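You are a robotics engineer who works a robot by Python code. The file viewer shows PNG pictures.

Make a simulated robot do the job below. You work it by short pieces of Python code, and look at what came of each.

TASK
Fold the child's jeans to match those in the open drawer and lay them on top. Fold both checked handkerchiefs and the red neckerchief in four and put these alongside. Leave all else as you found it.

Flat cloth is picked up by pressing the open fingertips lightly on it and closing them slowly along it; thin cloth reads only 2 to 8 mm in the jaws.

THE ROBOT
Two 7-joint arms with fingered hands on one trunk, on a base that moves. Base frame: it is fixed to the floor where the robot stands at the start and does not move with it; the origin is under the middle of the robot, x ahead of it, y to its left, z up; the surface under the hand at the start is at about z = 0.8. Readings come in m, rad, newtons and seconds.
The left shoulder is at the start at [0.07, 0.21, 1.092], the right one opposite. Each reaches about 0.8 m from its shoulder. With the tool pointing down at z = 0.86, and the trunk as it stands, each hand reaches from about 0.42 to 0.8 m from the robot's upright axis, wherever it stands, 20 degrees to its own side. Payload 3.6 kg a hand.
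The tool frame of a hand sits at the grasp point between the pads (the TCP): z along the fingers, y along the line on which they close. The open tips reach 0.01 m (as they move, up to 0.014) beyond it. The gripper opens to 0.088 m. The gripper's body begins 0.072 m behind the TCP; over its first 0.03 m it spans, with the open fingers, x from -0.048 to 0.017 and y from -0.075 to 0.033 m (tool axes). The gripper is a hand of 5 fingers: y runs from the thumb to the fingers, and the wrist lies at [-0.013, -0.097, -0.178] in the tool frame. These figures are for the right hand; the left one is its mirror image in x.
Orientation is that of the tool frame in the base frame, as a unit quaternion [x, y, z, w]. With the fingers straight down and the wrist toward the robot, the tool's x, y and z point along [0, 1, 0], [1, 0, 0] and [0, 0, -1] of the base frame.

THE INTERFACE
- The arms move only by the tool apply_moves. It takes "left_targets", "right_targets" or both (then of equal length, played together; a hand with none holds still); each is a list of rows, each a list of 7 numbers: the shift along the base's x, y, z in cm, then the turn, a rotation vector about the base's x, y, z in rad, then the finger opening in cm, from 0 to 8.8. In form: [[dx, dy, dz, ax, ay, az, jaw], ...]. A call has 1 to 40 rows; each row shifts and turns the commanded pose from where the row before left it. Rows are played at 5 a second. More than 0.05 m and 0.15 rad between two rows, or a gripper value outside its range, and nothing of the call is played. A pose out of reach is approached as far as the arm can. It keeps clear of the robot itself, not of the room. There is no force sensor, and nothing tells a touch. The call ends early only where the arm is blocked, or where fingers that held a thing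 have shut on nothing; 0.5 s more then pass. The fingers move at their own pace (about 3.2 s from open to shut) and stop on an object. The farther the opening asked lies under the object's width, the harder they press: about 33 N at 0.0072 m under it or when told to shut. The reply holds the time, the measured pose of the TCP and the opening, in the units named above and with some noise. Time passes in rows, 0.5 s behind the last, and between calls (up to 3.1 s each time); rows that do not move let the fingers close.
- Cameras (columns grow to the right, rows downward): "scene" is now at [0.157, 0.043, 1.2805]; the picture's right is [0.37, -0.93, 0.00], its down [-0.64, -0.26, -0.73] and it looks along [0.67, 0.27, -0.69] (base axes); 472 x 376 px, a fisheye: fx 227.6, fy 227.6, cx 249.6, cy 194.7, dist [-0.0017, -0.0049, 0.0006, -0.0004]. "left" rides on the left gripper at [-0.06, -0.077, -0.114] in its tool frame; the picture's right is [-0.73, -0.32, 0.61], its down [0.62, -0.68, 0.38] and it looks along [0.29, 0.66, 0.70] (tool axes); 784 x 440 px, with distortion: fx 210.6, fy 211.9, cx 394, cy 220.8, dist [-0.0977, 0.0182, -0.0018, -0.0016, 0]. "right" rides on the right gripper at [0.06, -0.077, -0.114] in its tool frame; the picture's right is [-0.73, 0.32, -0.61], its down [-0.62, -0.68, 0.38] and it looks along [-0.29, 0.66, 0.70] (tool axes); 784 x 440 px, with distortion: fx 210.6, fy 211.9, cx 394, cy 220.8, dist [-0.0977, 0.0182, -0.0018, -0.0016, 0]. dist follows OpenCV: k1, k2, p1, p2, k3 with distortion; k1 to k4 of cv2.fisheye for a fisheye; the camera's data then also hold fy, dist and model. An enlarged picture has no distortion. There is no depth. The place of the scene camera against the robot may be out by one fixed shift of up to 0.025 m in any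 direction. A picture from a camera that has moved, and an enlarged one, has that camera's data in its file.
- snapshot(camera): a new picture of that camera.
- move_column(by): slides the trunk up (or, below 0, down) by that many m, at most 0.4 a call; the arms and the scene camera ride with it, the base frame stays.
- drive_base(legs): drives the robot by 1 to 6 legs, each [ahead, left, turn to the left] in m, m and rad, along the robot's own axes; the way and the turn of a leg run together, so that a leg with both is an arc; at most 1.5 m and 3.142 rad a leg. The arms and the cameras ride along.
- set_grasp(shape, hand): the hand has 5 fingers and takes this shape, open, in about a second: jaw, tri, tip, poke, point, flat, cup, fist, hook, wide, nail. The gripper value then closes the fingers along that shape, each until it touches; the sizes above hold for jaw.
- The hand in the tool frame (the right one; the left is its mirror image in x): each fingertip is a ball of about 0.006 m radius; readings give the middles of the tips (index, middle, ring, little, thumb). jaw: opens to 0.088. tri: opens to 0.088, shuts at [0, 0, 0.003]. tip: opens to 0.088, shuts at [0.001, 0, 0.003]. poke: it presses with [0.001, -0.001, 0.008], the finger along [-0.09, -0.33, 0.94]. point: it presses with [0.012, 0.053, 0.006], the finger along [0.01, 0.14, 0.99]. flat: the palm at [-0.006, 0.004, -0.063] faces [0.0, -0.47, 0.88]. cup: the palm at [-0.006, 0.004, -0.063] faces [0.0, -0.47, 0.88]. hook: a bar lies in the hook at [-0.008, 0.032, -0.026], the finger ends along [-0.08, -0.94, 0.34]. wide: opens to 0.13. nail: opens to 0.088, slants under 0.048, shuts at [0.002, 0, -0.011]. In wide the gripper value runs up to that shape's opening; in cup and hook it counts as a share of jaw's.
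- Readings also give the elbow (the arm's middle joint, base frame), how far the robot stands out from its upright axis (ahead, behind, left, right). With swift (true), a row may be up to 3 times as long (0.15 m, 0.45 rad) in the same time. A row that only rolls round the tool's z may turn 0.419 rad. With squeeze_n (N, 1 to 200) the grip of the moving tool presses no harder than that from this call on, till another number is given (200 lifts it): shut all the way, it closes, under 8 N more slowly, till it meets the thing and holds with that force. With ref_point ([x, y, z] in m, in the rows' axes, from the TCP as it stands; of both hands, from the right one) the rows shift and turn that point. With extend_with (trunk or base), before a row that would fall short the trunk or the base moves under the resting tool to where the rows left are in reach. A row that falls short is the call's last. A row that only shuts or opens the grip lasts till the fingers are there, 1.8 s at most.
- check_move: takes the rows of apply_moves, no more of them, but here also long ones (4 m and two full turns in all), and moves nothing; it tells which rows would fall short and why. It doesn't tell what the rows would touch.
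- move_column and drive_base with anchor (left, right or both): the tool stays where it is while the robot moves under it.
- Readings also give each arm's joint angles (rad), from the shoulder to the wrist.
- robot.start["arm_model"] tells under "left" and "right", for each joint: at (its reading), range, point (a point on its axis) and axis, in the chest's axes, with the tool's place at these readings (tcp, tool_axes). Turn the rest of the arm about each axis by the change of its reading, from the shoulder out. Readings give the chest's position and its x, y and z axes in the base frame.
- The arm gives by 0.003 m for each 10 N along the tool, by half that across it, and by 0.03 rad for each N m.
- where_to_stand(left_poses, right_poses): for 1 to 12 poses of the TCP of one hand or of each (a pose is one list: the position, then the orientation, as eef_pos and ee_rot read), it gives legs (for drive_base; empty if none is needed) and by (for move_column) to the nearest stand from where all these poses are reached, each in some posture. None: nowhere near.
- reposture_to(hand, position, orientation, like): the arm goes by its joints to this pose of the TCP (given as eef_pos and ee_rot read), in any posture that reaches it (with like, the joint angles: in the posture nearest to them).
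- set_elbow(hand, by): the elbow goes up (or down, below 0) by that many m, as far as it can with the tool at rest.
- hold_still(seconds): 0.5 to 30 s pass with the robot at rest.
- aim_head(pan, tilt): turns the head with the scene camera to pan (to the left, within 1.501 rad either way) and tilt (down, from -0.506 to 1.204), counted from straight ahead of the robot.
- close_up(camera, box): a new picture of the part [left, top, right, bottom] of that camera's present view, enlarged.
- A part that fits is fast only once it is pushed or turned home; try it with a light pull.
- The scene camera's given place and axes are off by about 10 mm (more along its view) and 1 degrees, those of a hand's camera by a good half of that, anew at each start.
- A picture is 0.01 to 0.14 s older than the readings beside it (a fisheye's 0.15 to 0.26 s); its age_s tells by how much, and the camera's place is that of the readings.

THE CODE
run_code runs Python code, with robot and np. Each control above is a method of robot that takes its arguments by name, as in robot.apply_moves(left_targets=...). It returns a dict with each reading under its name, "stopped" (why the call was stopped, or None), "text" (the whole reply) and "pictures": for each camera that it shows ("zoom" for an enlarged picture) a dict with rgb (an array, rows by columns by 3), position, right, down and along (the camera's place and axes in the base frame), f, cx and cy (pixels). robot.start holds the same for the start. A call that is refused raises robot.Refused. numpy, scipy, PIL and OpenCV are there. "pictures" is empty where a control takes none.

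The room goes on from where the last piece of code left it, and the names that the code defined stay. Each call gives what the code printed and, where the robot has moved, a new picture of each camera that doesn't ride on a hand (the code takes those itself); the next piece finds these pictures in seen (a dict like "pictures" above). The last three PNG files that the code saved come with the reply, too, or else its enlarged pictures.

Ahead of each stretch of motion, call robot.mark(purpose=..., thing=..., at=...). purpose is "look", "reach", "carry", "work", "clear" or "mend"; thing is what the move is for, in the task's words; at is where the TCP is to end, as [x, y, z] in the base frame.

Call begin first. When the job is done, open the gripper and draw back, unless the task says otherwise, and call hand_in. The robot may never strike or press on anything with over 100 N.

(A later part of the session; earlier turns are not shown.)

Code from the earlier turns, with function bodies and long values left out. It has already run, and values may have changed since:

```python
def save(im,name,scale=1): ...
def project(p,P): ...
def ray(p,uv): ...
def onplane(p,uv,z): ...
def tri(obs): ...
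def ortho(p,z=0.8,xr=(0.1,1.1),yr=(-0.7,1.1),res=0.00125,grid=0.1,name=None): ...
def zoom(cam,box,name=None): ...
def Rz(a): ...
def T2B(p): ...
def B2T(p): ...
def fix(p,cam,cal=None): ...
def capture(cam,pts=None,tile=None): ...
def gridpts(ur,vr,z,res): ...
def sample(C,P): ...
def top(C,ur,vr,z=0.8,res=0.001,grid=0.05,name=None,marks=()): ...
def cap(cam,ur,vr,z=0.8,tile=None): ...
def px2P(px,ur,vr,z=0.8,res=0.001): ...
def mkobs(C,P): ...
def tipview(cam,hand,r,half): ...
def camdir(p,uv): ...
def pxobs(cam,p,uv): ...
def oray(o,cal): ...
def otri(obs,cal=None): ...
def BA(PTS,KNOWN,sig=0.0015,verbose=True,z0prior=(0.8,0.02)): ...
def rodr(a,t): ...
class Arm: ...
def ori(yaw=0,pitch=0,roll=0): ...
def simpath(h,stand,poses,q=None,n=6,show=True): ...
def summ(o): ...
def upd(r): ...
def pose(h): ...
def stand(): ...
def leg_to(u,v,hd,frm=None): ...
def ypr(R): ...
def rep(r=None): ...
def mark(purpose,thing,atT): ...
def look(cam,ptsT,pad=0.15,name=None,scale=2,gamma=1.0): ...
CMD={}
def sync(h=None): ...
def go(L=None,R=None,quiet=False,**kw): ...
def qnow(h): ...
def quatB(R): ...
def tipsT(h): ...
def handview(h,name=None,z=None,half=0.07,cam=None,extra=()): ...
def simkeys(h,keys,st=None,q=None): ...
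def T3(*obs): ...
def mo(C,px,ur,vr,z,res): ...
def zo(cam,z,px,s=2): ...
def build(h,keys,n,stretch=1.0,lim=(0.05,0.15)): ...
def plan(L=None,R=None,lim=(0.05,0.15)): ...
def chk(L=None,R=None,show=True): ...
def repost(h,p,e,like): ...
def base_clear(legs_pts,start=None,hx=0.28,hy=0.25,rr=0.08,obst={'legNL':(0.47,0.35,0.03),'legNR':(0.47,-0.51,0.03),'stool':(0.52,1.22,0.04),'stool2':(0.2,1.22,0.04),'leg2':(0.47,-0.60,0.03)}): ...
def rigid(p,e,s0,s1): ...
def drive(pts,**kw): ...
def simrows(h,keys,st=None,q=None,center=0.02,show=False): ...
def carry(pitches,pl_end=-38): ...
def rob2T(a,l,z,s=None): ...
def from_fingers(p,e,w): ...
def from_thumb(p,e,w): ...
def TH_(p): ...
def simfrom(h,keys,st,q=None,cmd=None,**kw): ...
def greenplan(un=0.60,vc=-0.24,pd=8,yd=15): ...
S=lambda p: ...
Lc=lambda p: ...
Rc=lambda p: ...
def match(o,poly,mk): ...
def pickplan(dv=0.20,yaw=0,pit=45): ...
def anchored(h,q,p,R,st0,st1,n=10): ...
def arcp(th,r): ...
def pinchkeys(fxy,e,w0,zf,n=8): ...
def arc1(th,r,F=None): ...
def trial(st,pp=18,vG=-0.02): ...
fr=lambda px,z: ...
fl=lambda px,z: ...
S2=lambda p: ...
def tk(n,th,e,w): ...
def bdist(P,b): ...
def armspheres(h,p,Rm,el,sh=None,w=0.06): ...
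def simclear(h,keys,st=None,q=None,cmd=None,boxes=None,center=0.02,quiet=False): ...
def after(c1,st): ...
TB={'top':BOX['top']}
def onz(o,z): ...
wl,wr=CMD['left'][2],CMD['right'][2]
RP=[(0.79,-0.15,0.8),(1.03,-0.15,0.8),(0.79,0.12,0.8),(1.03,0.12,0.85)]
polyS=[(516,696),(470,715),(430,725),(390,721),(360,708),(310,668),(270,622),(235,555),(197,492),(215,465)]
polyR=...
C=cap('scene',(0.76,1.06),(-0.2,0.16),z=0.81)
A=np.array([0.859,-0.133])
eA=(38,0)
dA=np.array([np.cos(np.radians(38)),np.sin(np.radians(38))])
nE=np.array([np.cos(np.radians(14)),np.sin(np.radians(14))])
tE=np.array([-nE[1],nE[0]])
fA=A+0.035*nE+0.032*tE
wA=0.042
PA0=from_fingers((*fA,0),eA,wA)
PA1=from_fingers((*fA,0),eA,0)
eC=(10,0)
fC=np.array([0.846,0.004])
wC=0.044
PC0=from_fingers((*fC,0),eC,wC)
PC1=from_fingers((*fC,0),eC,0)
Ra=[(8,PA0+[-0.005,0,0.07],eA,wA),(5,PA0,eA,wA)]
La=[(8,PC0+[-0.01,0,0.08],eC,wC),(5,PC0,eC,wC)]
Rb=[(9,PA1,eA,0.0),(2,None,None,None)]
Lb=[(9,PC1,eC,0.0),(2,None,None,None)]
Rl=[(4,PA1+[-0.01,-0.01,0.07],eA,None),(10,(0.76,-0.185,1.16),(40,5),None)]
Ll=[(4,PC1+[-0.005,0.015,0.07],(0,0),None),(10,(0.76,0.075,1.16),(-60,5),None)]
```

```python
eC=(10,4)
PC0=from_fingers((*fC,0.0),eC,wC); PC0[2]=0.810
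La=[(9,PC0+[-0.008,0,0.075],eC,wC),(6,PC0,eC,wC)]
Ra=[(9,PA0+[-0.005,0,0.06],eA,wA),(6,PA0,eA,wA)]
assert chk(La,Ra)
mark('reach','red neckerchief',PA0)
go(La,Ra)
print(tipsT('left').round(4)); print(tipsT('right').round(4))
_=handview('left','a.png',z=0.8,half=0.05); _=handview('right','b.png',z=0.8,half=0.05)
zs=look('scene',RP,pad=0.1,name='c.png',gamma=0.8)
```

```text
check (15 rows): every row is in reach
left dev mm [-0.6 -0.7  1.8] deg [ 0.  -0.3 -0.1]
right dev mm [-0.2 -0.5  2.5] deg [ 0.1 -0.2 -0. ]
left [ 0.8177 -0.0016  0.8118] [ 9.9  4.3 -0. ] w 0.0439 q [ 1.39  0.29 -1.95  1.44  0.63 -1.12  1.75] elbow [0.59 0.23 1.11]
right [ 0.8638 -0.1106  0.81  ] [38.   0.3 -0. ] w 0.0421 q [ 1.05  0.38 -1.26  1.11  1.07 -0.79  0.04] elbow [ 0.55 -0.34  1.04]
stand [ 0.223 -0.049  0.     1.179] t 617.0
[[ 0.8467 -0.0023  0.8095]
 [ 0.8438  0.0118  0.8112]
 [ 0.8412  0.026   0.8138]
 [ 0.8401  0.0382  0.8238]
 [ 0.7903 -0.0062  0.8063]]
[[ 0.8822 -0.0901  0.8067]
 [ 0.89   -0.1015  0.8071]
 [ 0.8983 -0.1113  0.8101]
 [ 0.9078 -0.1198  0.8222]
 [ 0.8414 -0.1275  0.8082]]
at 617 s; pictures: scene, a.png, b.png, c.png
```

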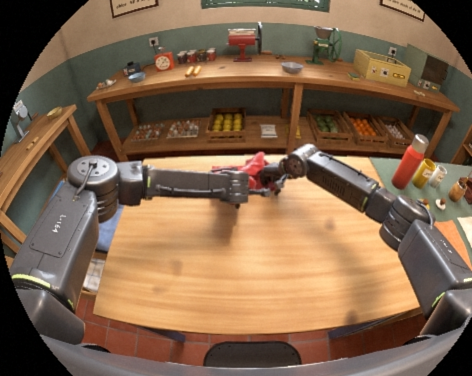

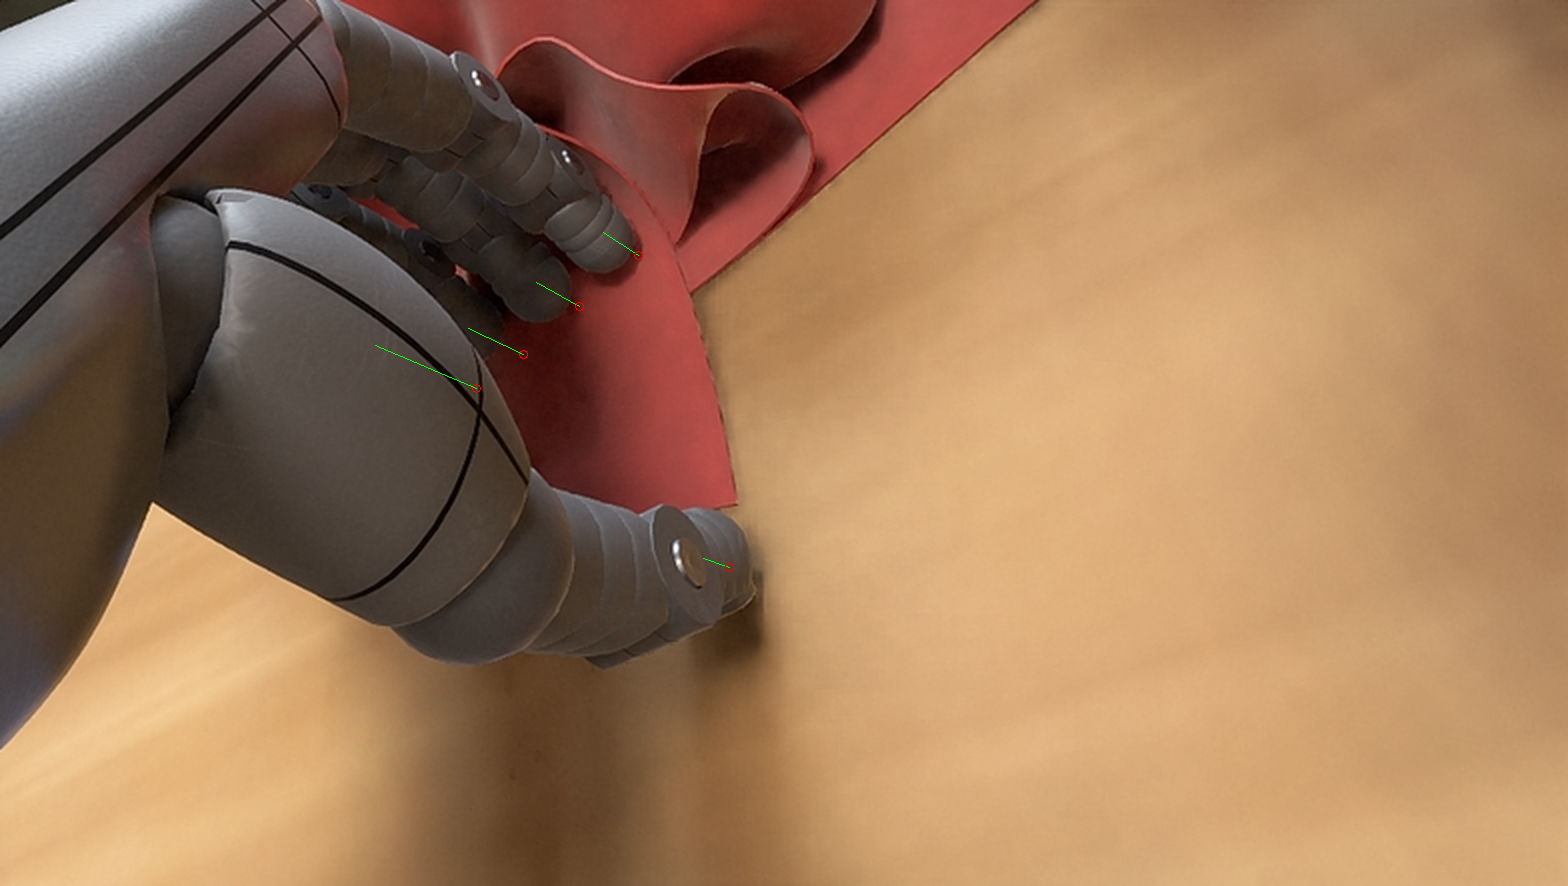

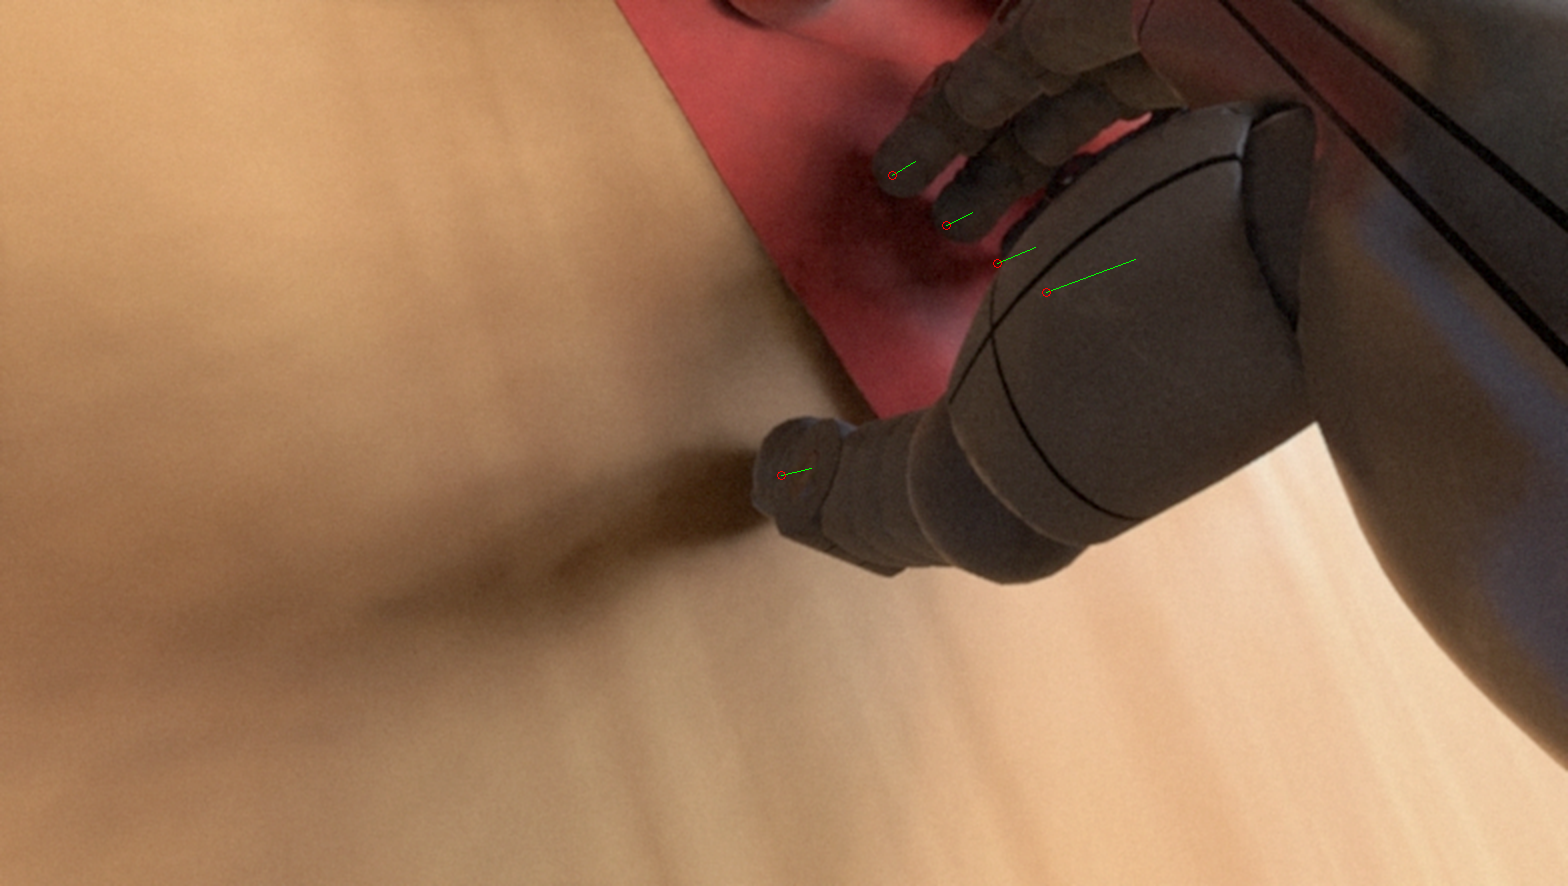

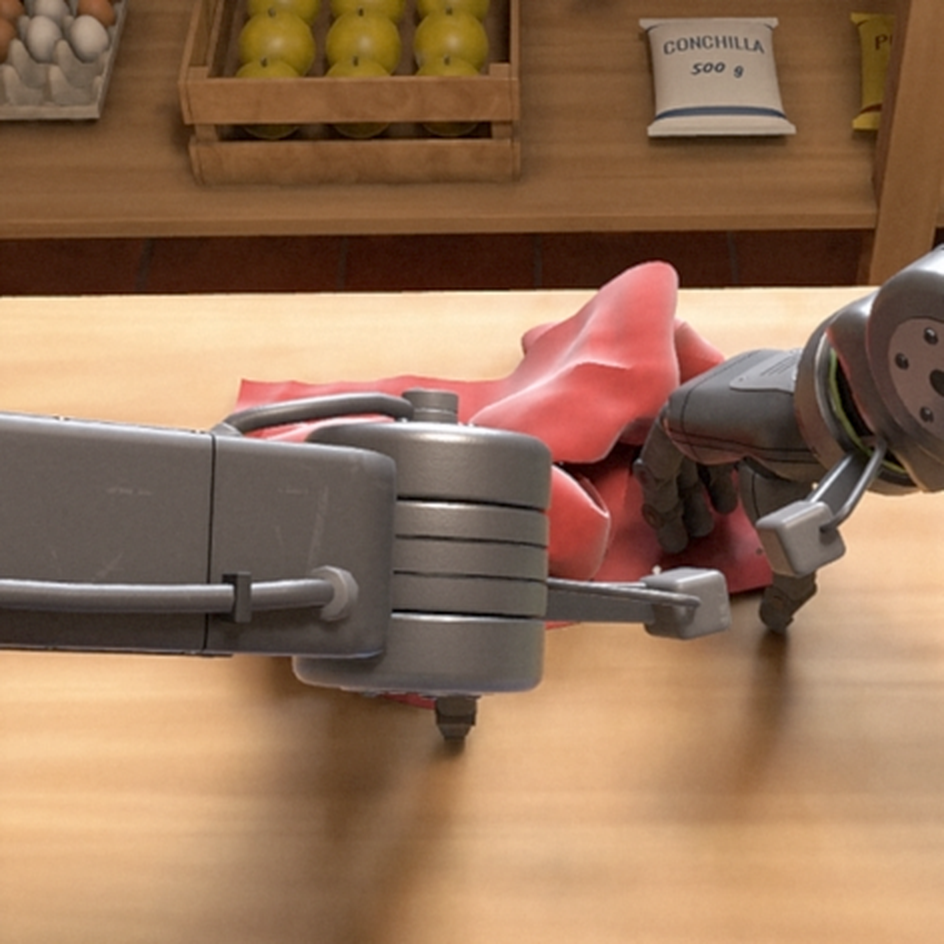

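```python
PC1=from_fingers((*fC,0),eC,0); PC1[2]=0.8085
Lb=[(10,PC1,eC,0.0),(2,None,None,None)]; Rb=[(10,PA1,(38,2),0.0),(2,None,None,None)]
assert chk(Lb,Rb)
go(Lb,Rb,squeeze_n=8)
Rl=[(5,PA1+[-0.015,-0.015,0.06],(38,2),None)]; Ll=[(5,PC1+[-0.005,0.015,0.07],(-2,2),None)]
mark('work','red neckerchief',Rl[-1][1])
go(Ll,Rl)
pl,_=pose('left'); pr,_=pose('right')
zl=look('left',[pl+[-0.03,-0.08,0.02],pl+[0.08,0.06,0.0],pl+[0,0.06,-0.08],pl+[0.03,-0.1,-0.08]],pad=0.05,name='a.png',gamma=0.8)
zr=look('right',[pr+[-0.03,-0.05,0.02],pr+[0.08,0.08,0.0],pr+[-0.03,0.1,-0.07],pr+[0.03,-0.06,-0.07]],pad=0.05,name='b.png',gamma=0.8)
```

```text
check (12 rows): every row is in reach
left dev mm [-0.3 -0.6  2.9] deg [ 0.  -0.3 -0.1]
right dev mm [-0.4 -0.4  1.9] deg [-0.2  0.1  0.1]
left [0.8396 0.0024 0.8114] [ 9.9  4.3 -0. ] w 0.0 q [ 1.38  0.27 -1.94  1.34  0.66 -1.06  1.69] elbow [0.59 0.22 1.11]
right [ 0.8801 -0.0975  0.8091] [38.1  1.8 -0.1] w 0.0109 q [ 1.06  0.3  -1.25  0.99  1.09 -0.75 -0.02] elbow [ 0.56 -0.32  1.04]
stand [ 0.223 -0.049 -0.115  1.179] t 620.1
left dev mm [-0.2  0.1  0.8] deg [-0.2 -0.1  0.2]
right dev mm [-0.1 -0.1  0.7] deg [ 0.1 -0.2 -0. ]
left [0.8347 0.018  0.8793] [-1.8  2.1 -0.2] w 0.0 q [ 1.54  0.43 -1.92  1.54  0.81 -0.98  1.44] elbow [0.58 0.27 1.16]
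right [ 0.8654 -0.1123  0.8679] [38.   2.3 -0. ] w 0.0078 q [ 1.12  0.45 -1.25  1.26  1.08 -0.86  0.12] elbow [ 0.56 -0.37  1.06]
stand [ 0.223 -0.049 -0.115  1.179] t 622.4
at 623 s; pictures: scene, a.png, b.png
```

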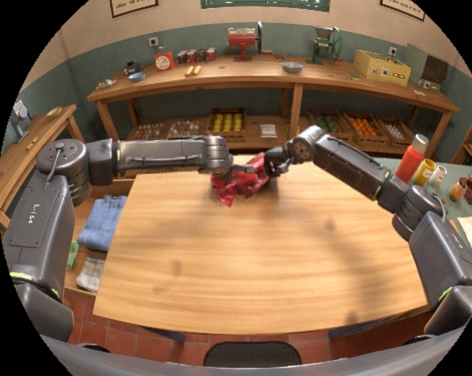

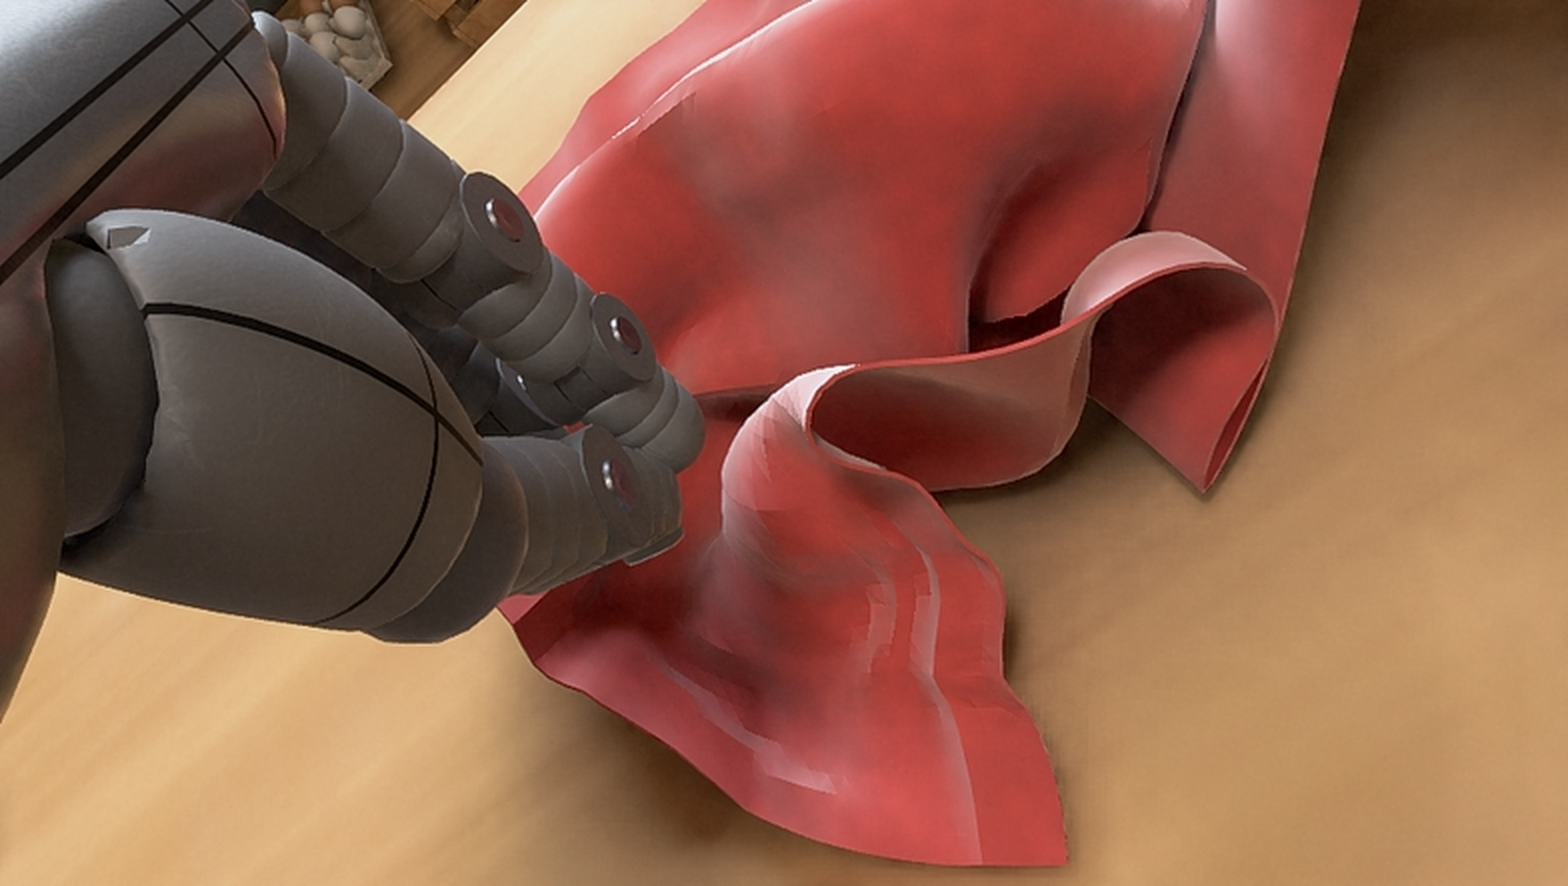

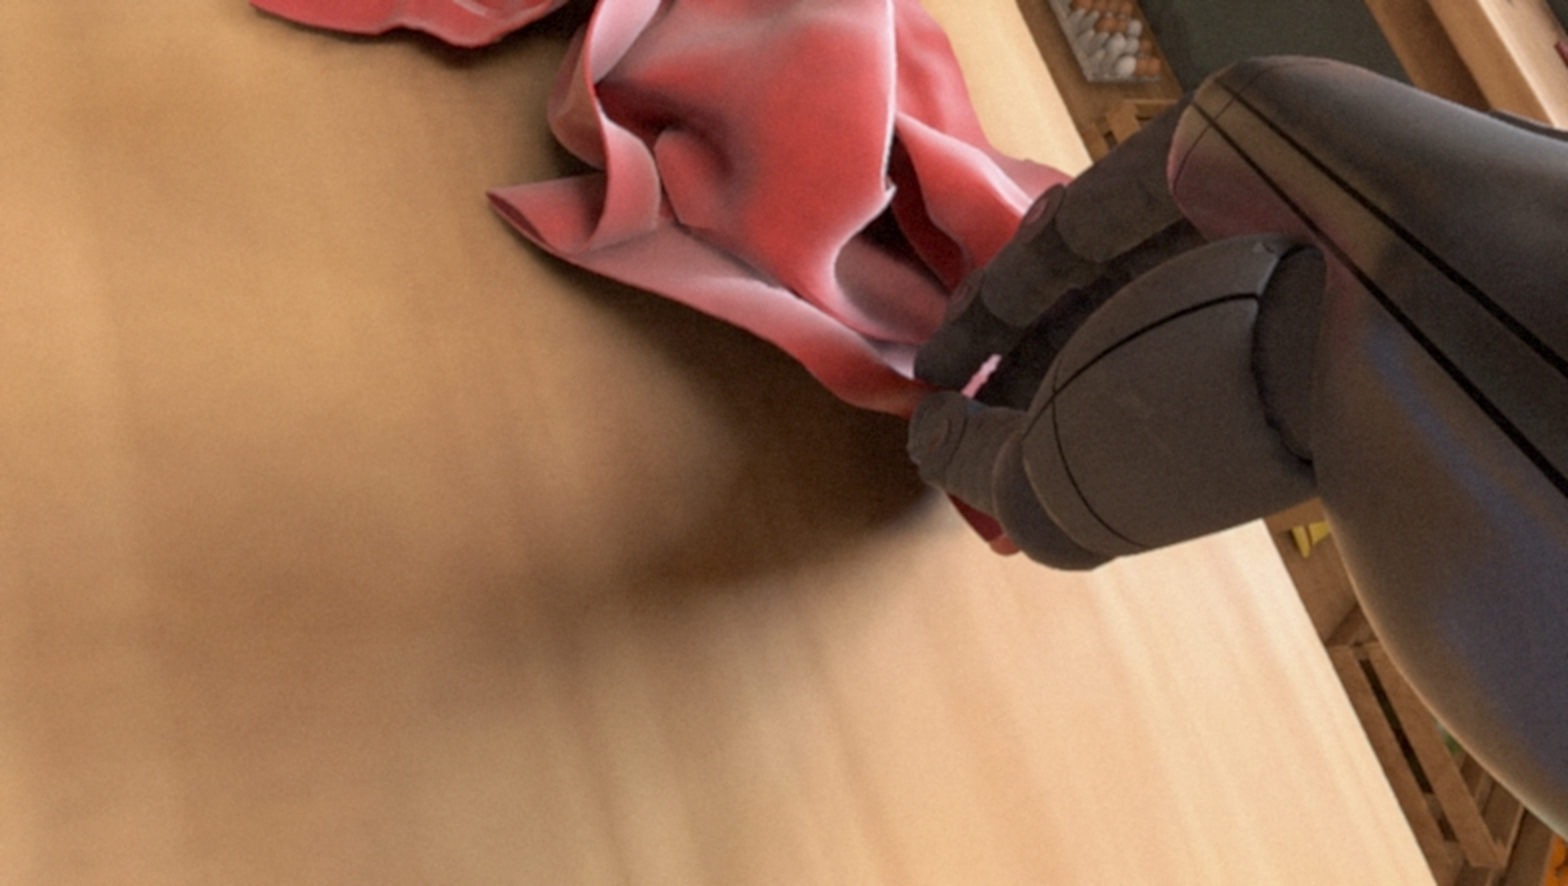

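```python
C=cap('left',(0.74,0.88),(-0.08,0.09),z=0.803)
top(C,(0.74,0.88),(-0.08,0.09),z=0.803,res=0.00022,grid=0.02,name='a.png')
zs=look('scene',[(0.75,-0.1,0.8),(0.92,-0.1,0.8),(0.75,0.1,0.8),(0.92,0.1,0.8)],pad=0.05,name='b.png',gamma=0.8)
zr=look('right',[(0.75,-0.06,0.8),(0.88,-0.06,0.8),(0.75,0.08,0.8),(0.88,0.08,0.85)],pad=0.05,name='c.png',gamma=0.8)
for px in [(1068,861),(900,855),(750,808),(580,692),(1045,745),(1004,675),(1000,580),(935,495)]: print(px,onz(Lc(px),0.802))
```

```text
(1068, 861) [0.791 0.016 0.802]
(900, 855) [0.803 0.038 0.802]
(750, 808) [0.822 0.059 0.802]
(580, 692) [0.858 0.083 0.802]
(1045, 745) [0.805 0.01  0.802]
(1004, 675) [0.816 0.01  0.802]
(1000, 580) [0.828 0.002 0.802]
(935, 495) [0.846 0.004 0.802]
at 623 s; pictures: a.png, b.png, c.png
```

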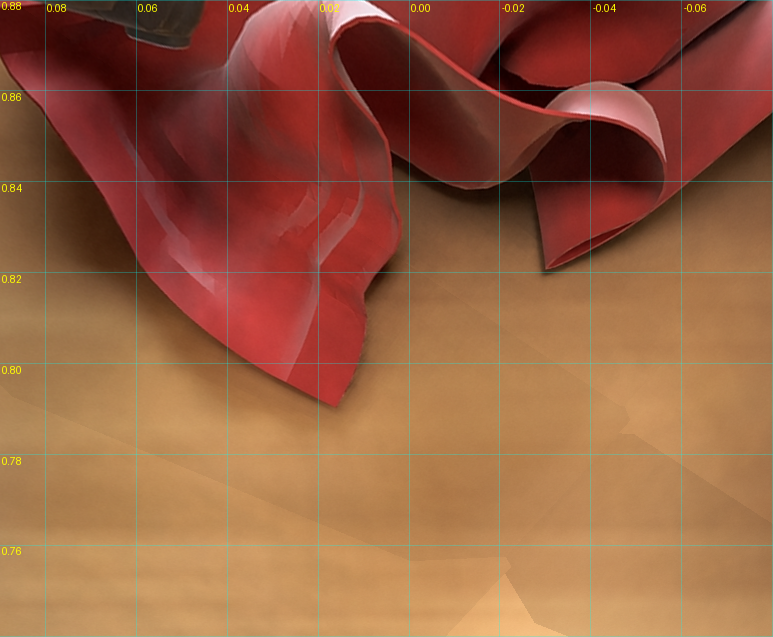

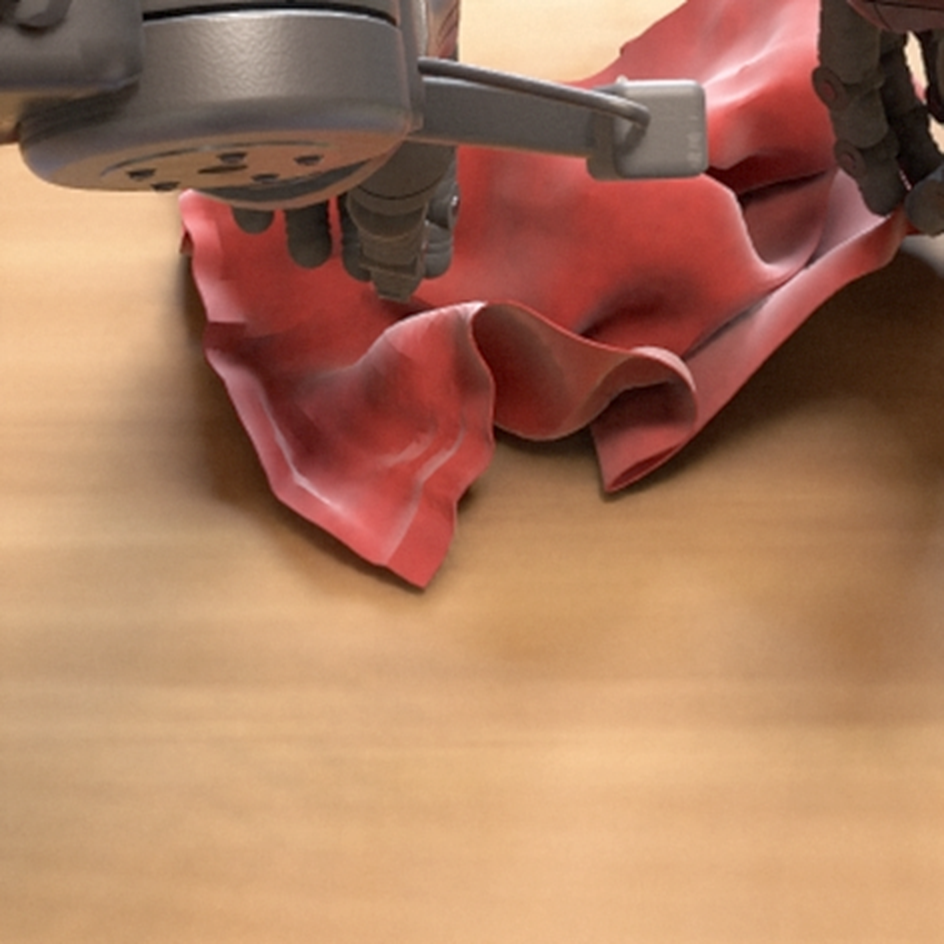

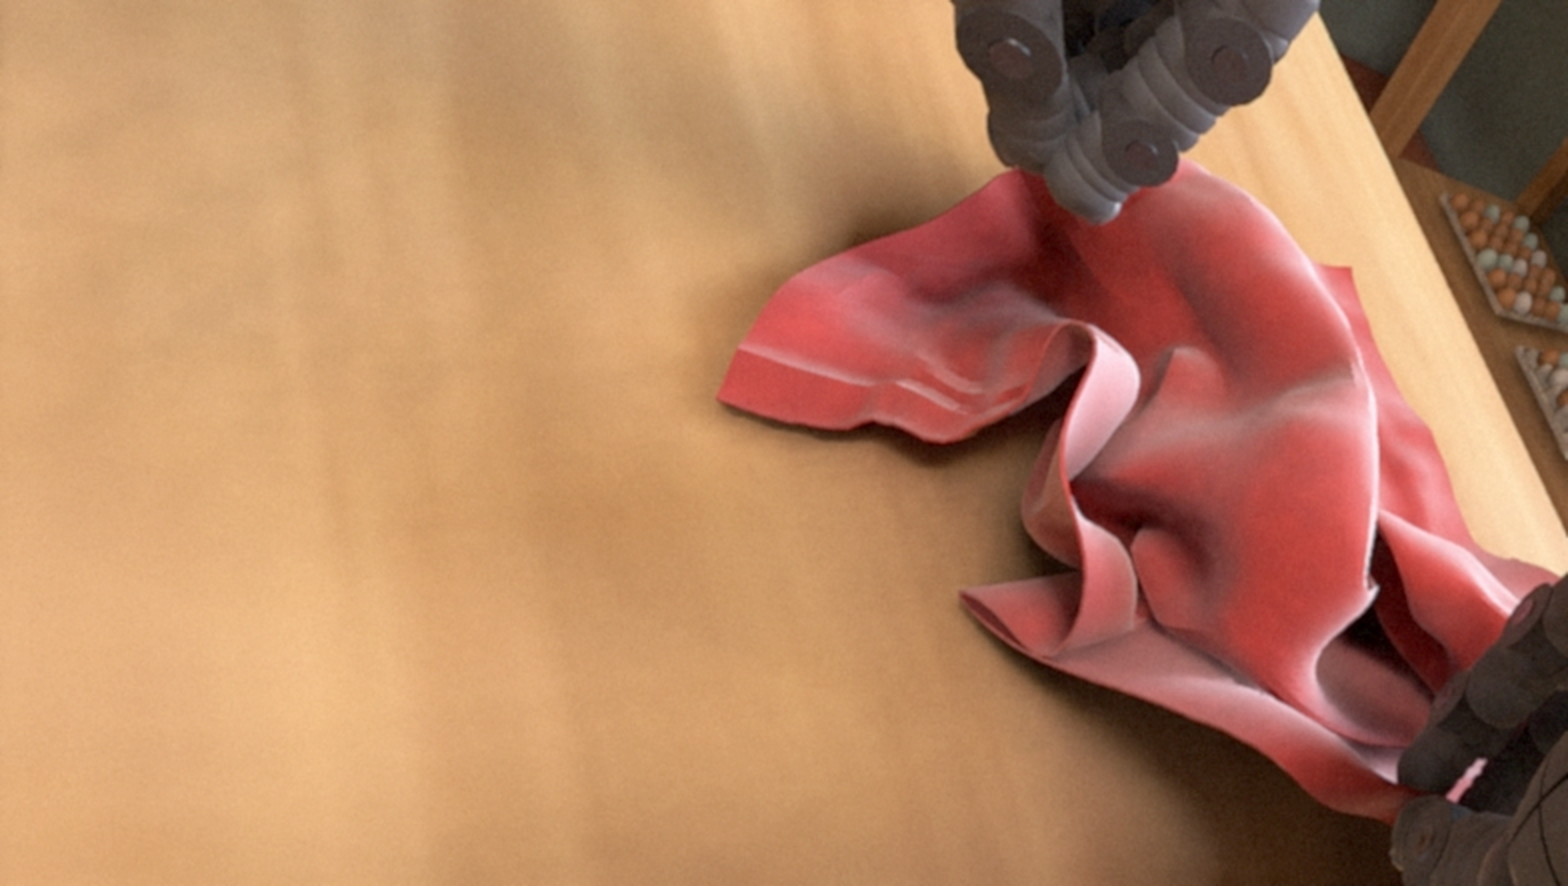

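```python
print(T3(S((425,588)),Lc((1068,861)),Rc((718,400))), T3(S((275,494)),Lc((750,808)),Rc((790,280))))
eC=(13,1); fC=np.array([0.829,0.029]); wC=0.042
PC0=from_fingers((*fC,0.0),eC,wC); PC0[2]=0.8068
PC1=from_fingers((*fC,0),(13,2),0); PC1[2]=0.8065
La=[(7,PC0+[-0.003,0,0.035],eC,wC),(4,PC0,eC,wC)]
Lb=[(10,PC1,(13,2),0.0),(2,None,None,None)]
Ll=[(5,PC1+[-0.005,0.012,0.06],(0,2),None)]
assert chk(La+Lb+Ll,None)
mark('mend','red neckerchief',PC0)
go(La,None)
print(tipsT('left').round(4))
_=handview('left','a.png',z=0.8,half=0.05)
```

```text
(array([0.791, 0.016, 0.803]), array([0.3, 0.2, 0.4])) (array([0.814, 0.053, 0.807]), array([4.6, 5.3, 9.8]))
check (28 rows): every row is in reach
left dev mm [-1.4  0.1  2.8] deg [-0.3  0.  -0.1]
left [0.8013 0.023  0.8096] [12.9  0.9 -0.3] w 0.0419 q [ 1.4   0.37 -1.95  1.53  0.68 -1.15  1.77] elbow [0.58 0.25 1.12]
right [ 0.865  -0.1123  0.868 ] [38.   2.3 -0. ] w 0.0078 q [ 1.12  0.45 -1.25  1.26  1.08 -0.87  0.12] elbow [ 0.56 -0.37  1.06]
stand [ 0.223 -0.049  0.     1.178] t 625.6
[[0.8286 0.0249 0.8073]
 [0.8252 0.0378 0.8076]
 [0.823  0.0518 0.8097]
 [0.8223 0.0652 0.8195]
 [0.7738 0.0168 0.807 ]]
at 626 s; pictures: scene, a.png
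```

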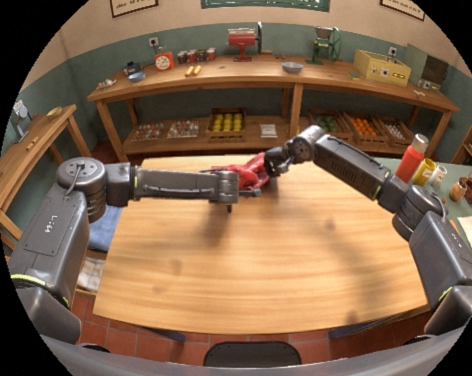

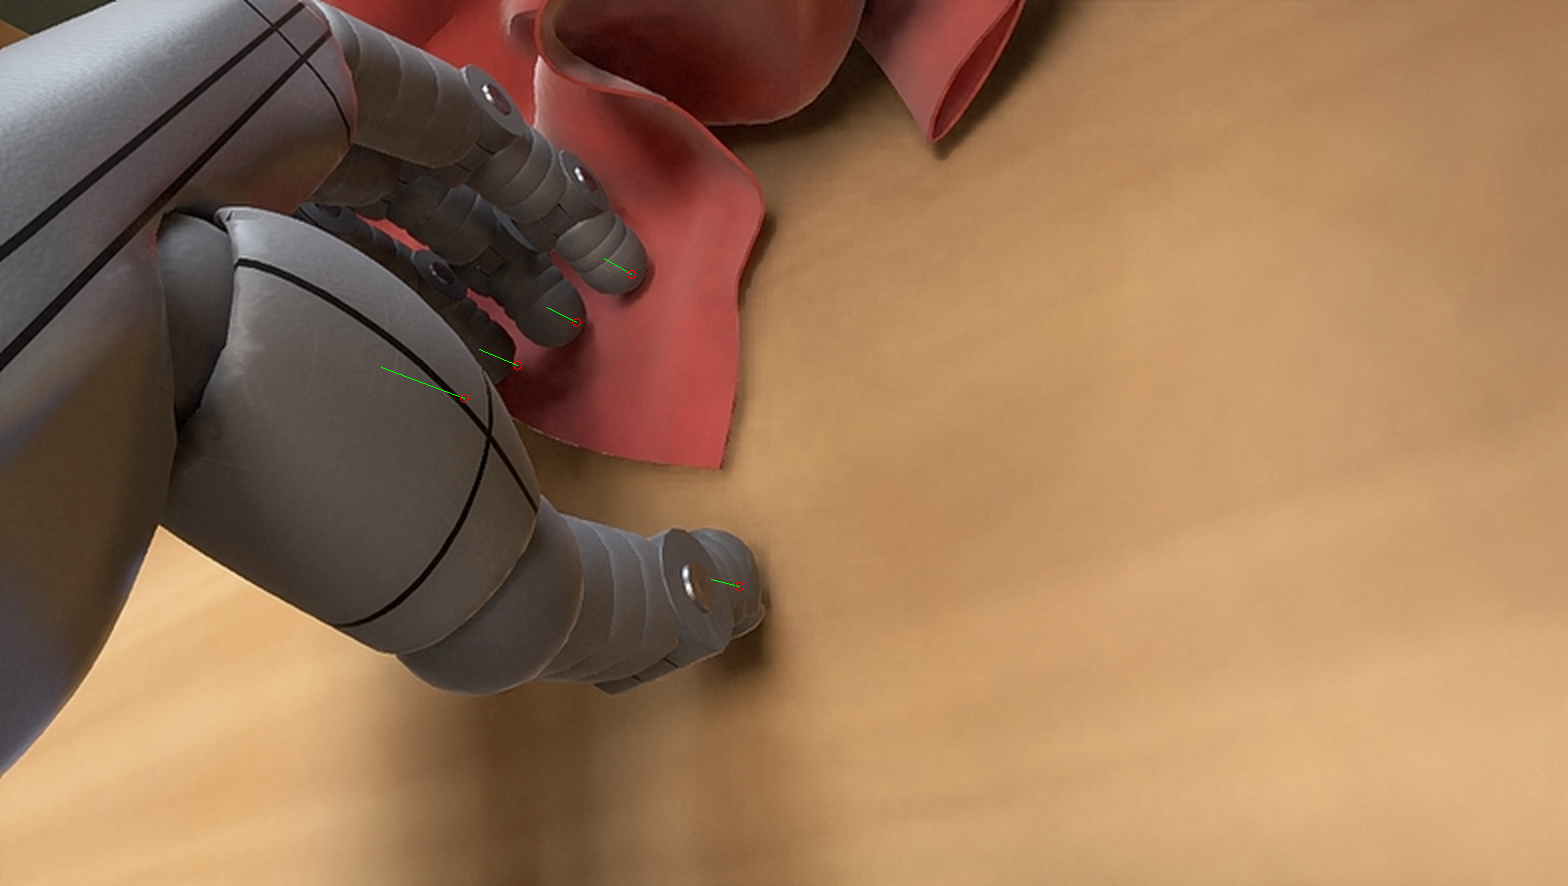

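```python
Lb=[(2,from_fingers((*fC,0.0048),(13,3),wC-0.006),(13,3),wC-0.006),(8,PC1,(13,3),0.0),(2,None,None,None)]
go(Lb,None,squeeze_n=8)
_=handview('left','b.png',z=0.8,half=0.04)
mark('work','red neckerchief',Ll[-1][1])
go(Ll,None)
pl,_=pose('left')
zl=look('left',[pl+[-0.03,-0.08,0.02],pl+[0.08,0.06,0.0],pl+[0,0.06,-0.08],pl+[0.03,-0.1,-0.08]],pad=0.05,name='a.png',gamma=0.8)
```

```text
Traceback (most recent call last):
  File "code261", line 2, in <module>
    go(Lb,None,squeeze_n=8)
    ~~^^^^^^^^^^^^^^^^^^^^^
  File "code16", line 32, in go
    a,P=plan(L,R); r=upd(robot.apply_moves(**a,**kw))
        ~~~~^^^^^
  File "code27", line 27, in plan
    raise ValueError('too fast')
ValueError: too fast
at 626 s; pictures: none, as the robot has not moved
```

```python
Pm=from_fingers((*fC,0.8048),(13,3),wC-0.006); print(Pm,PC1)
assert abs(Pm[2]-0.806)<0.003
Lb=[(2,Pm,(13,3),wC-0.006),(8,PC1,(13,3),0.0),(2,None,None,None)]
go(Lb,None,squeeze_n=8)
_=handview('left','b.png',z=0.8,half=0.04)
mark('work','red neckerchief',Ll[-1][1])
go(Ll,None)
pl,_=pose('left')
zl=look('left',[pl+[-0.03,-0.08,0.02],pl+[0.08,0.06,0.0],pl+[0,0.06,-0.08],pl+[0.03,-0.1,-0.08]],pad=0.05,name='a.png',gamma=0.8)
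```

```text
[0.80548398 0.0235709  0.80673955] [0.82304852 0.02762599 0.8065    ]
left dev mm [-1.1 -0.3  3.1] deg [-0.3 -0.1 -0.2]
left [0.8219 0.0273 0.8096] [12.8  3.  -0.3] w 0.0 q [ 1.4   0.35 -1.96  1.45  0.66 -1.1   1.76] elbow [0.58 0.24 1.12]
right [ 0.8651 -0.1126  0.8682] [38.   2.4 -0. ] w 0.0078 q [ 1.12  0.45 -1.25  1.26  1.08 -0.87  0.12] elbow [ 0.56 -0.37  1.06]
stand [ 0.223 -0.049  0.     1.178] t 629.8
left dev mm [-1.   0.4  0.9] deg [-0.1 -0.  -0. ]
left [0.817  0.04   0.8674] [-0.   2.  -0.1] w 0.0 q [ 1.55  0.49 -1.97  1.63  0.76 -1.    1.52] elbow [0.57 0.29 1.16]
right [ 0.8656 -0.1124  0.8679] [38.   2.3 -0. ] w 0.0078 q [ 1.12  0.45 -1.25  1.26  1.08 -0.87  0.12] elbow [ 0.56 -0.37  1.06]
stand [ 0.223 -0.049 -0.115  1.178] t 631.4
at 633 s; pictures: scene, b.png, a.png
```

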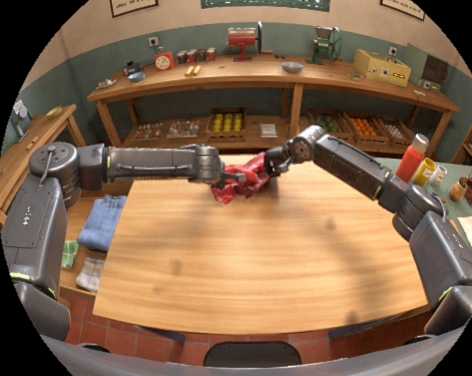

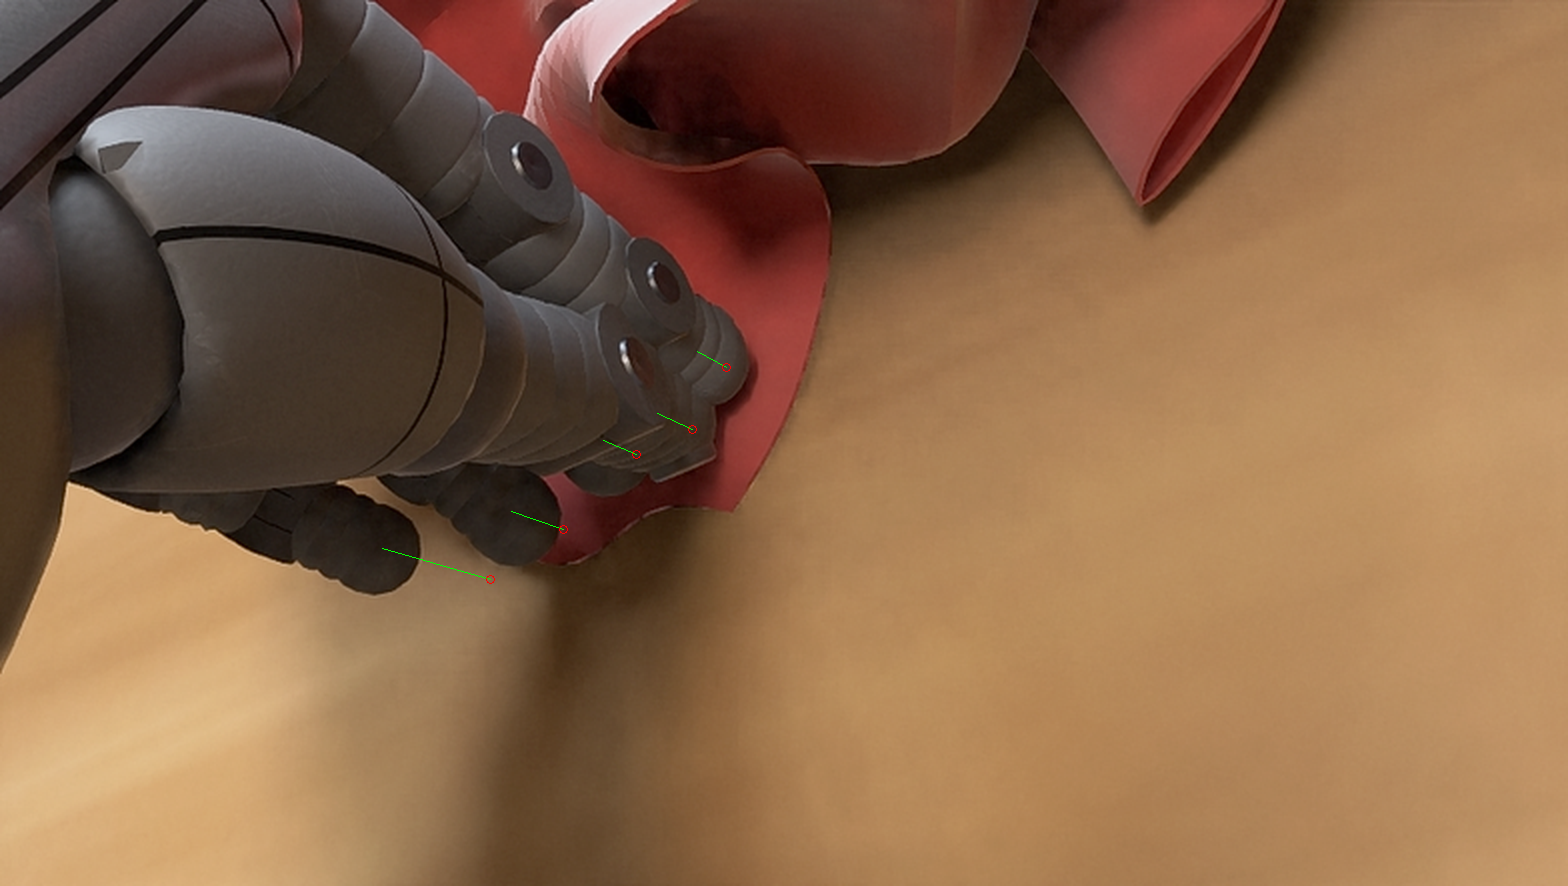

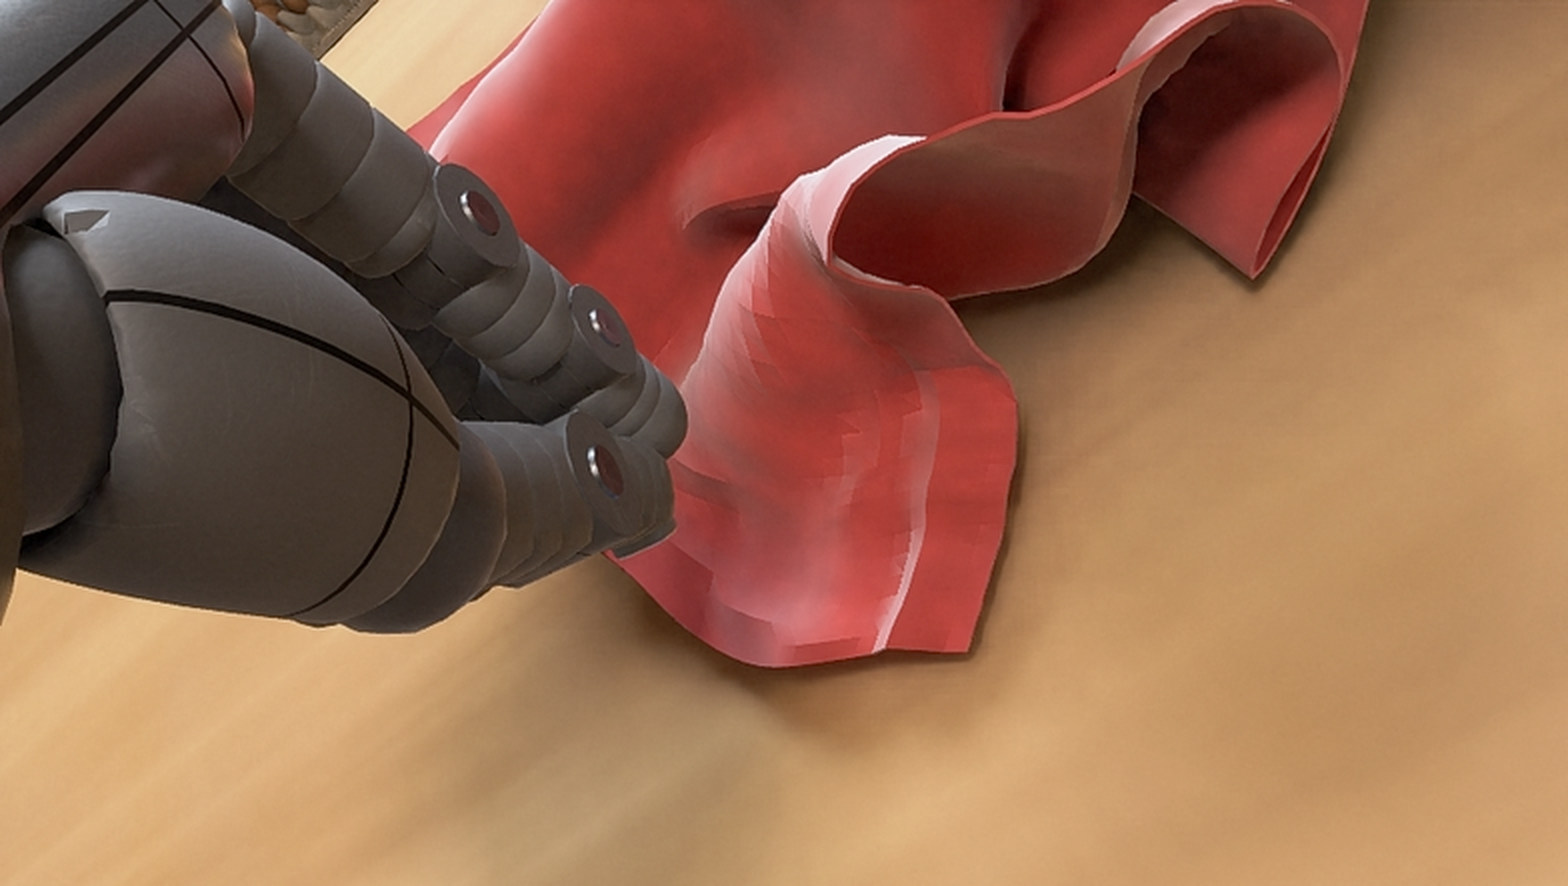

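```python
zs=look('scene',[(0.77,-0.06,0.8),(0.9,-0.06,0.8),(0.77,0.1,0.8),(0.9,0.1,0.8)],pad=0.05,name='b.png',gamma=0.8)
zr=look('right',[(0.78,-0.02,0.8),(0.87,-0.02,0.8),(0.78,0.09,0.8),(0.87,0.09,0.84)],pad=0.05,name='c.png',gamma=0.8)
C=cap('left',(0.76,0.89),(-0.06,0.10),z=0.803)
top(C,(0.76,0.89),(-0.06,0.10),z=0.803,res=0.0002,grid=0.02,name='a.png')
```

```text
at 634 s; pictures: b.png, c.png, a.png
```

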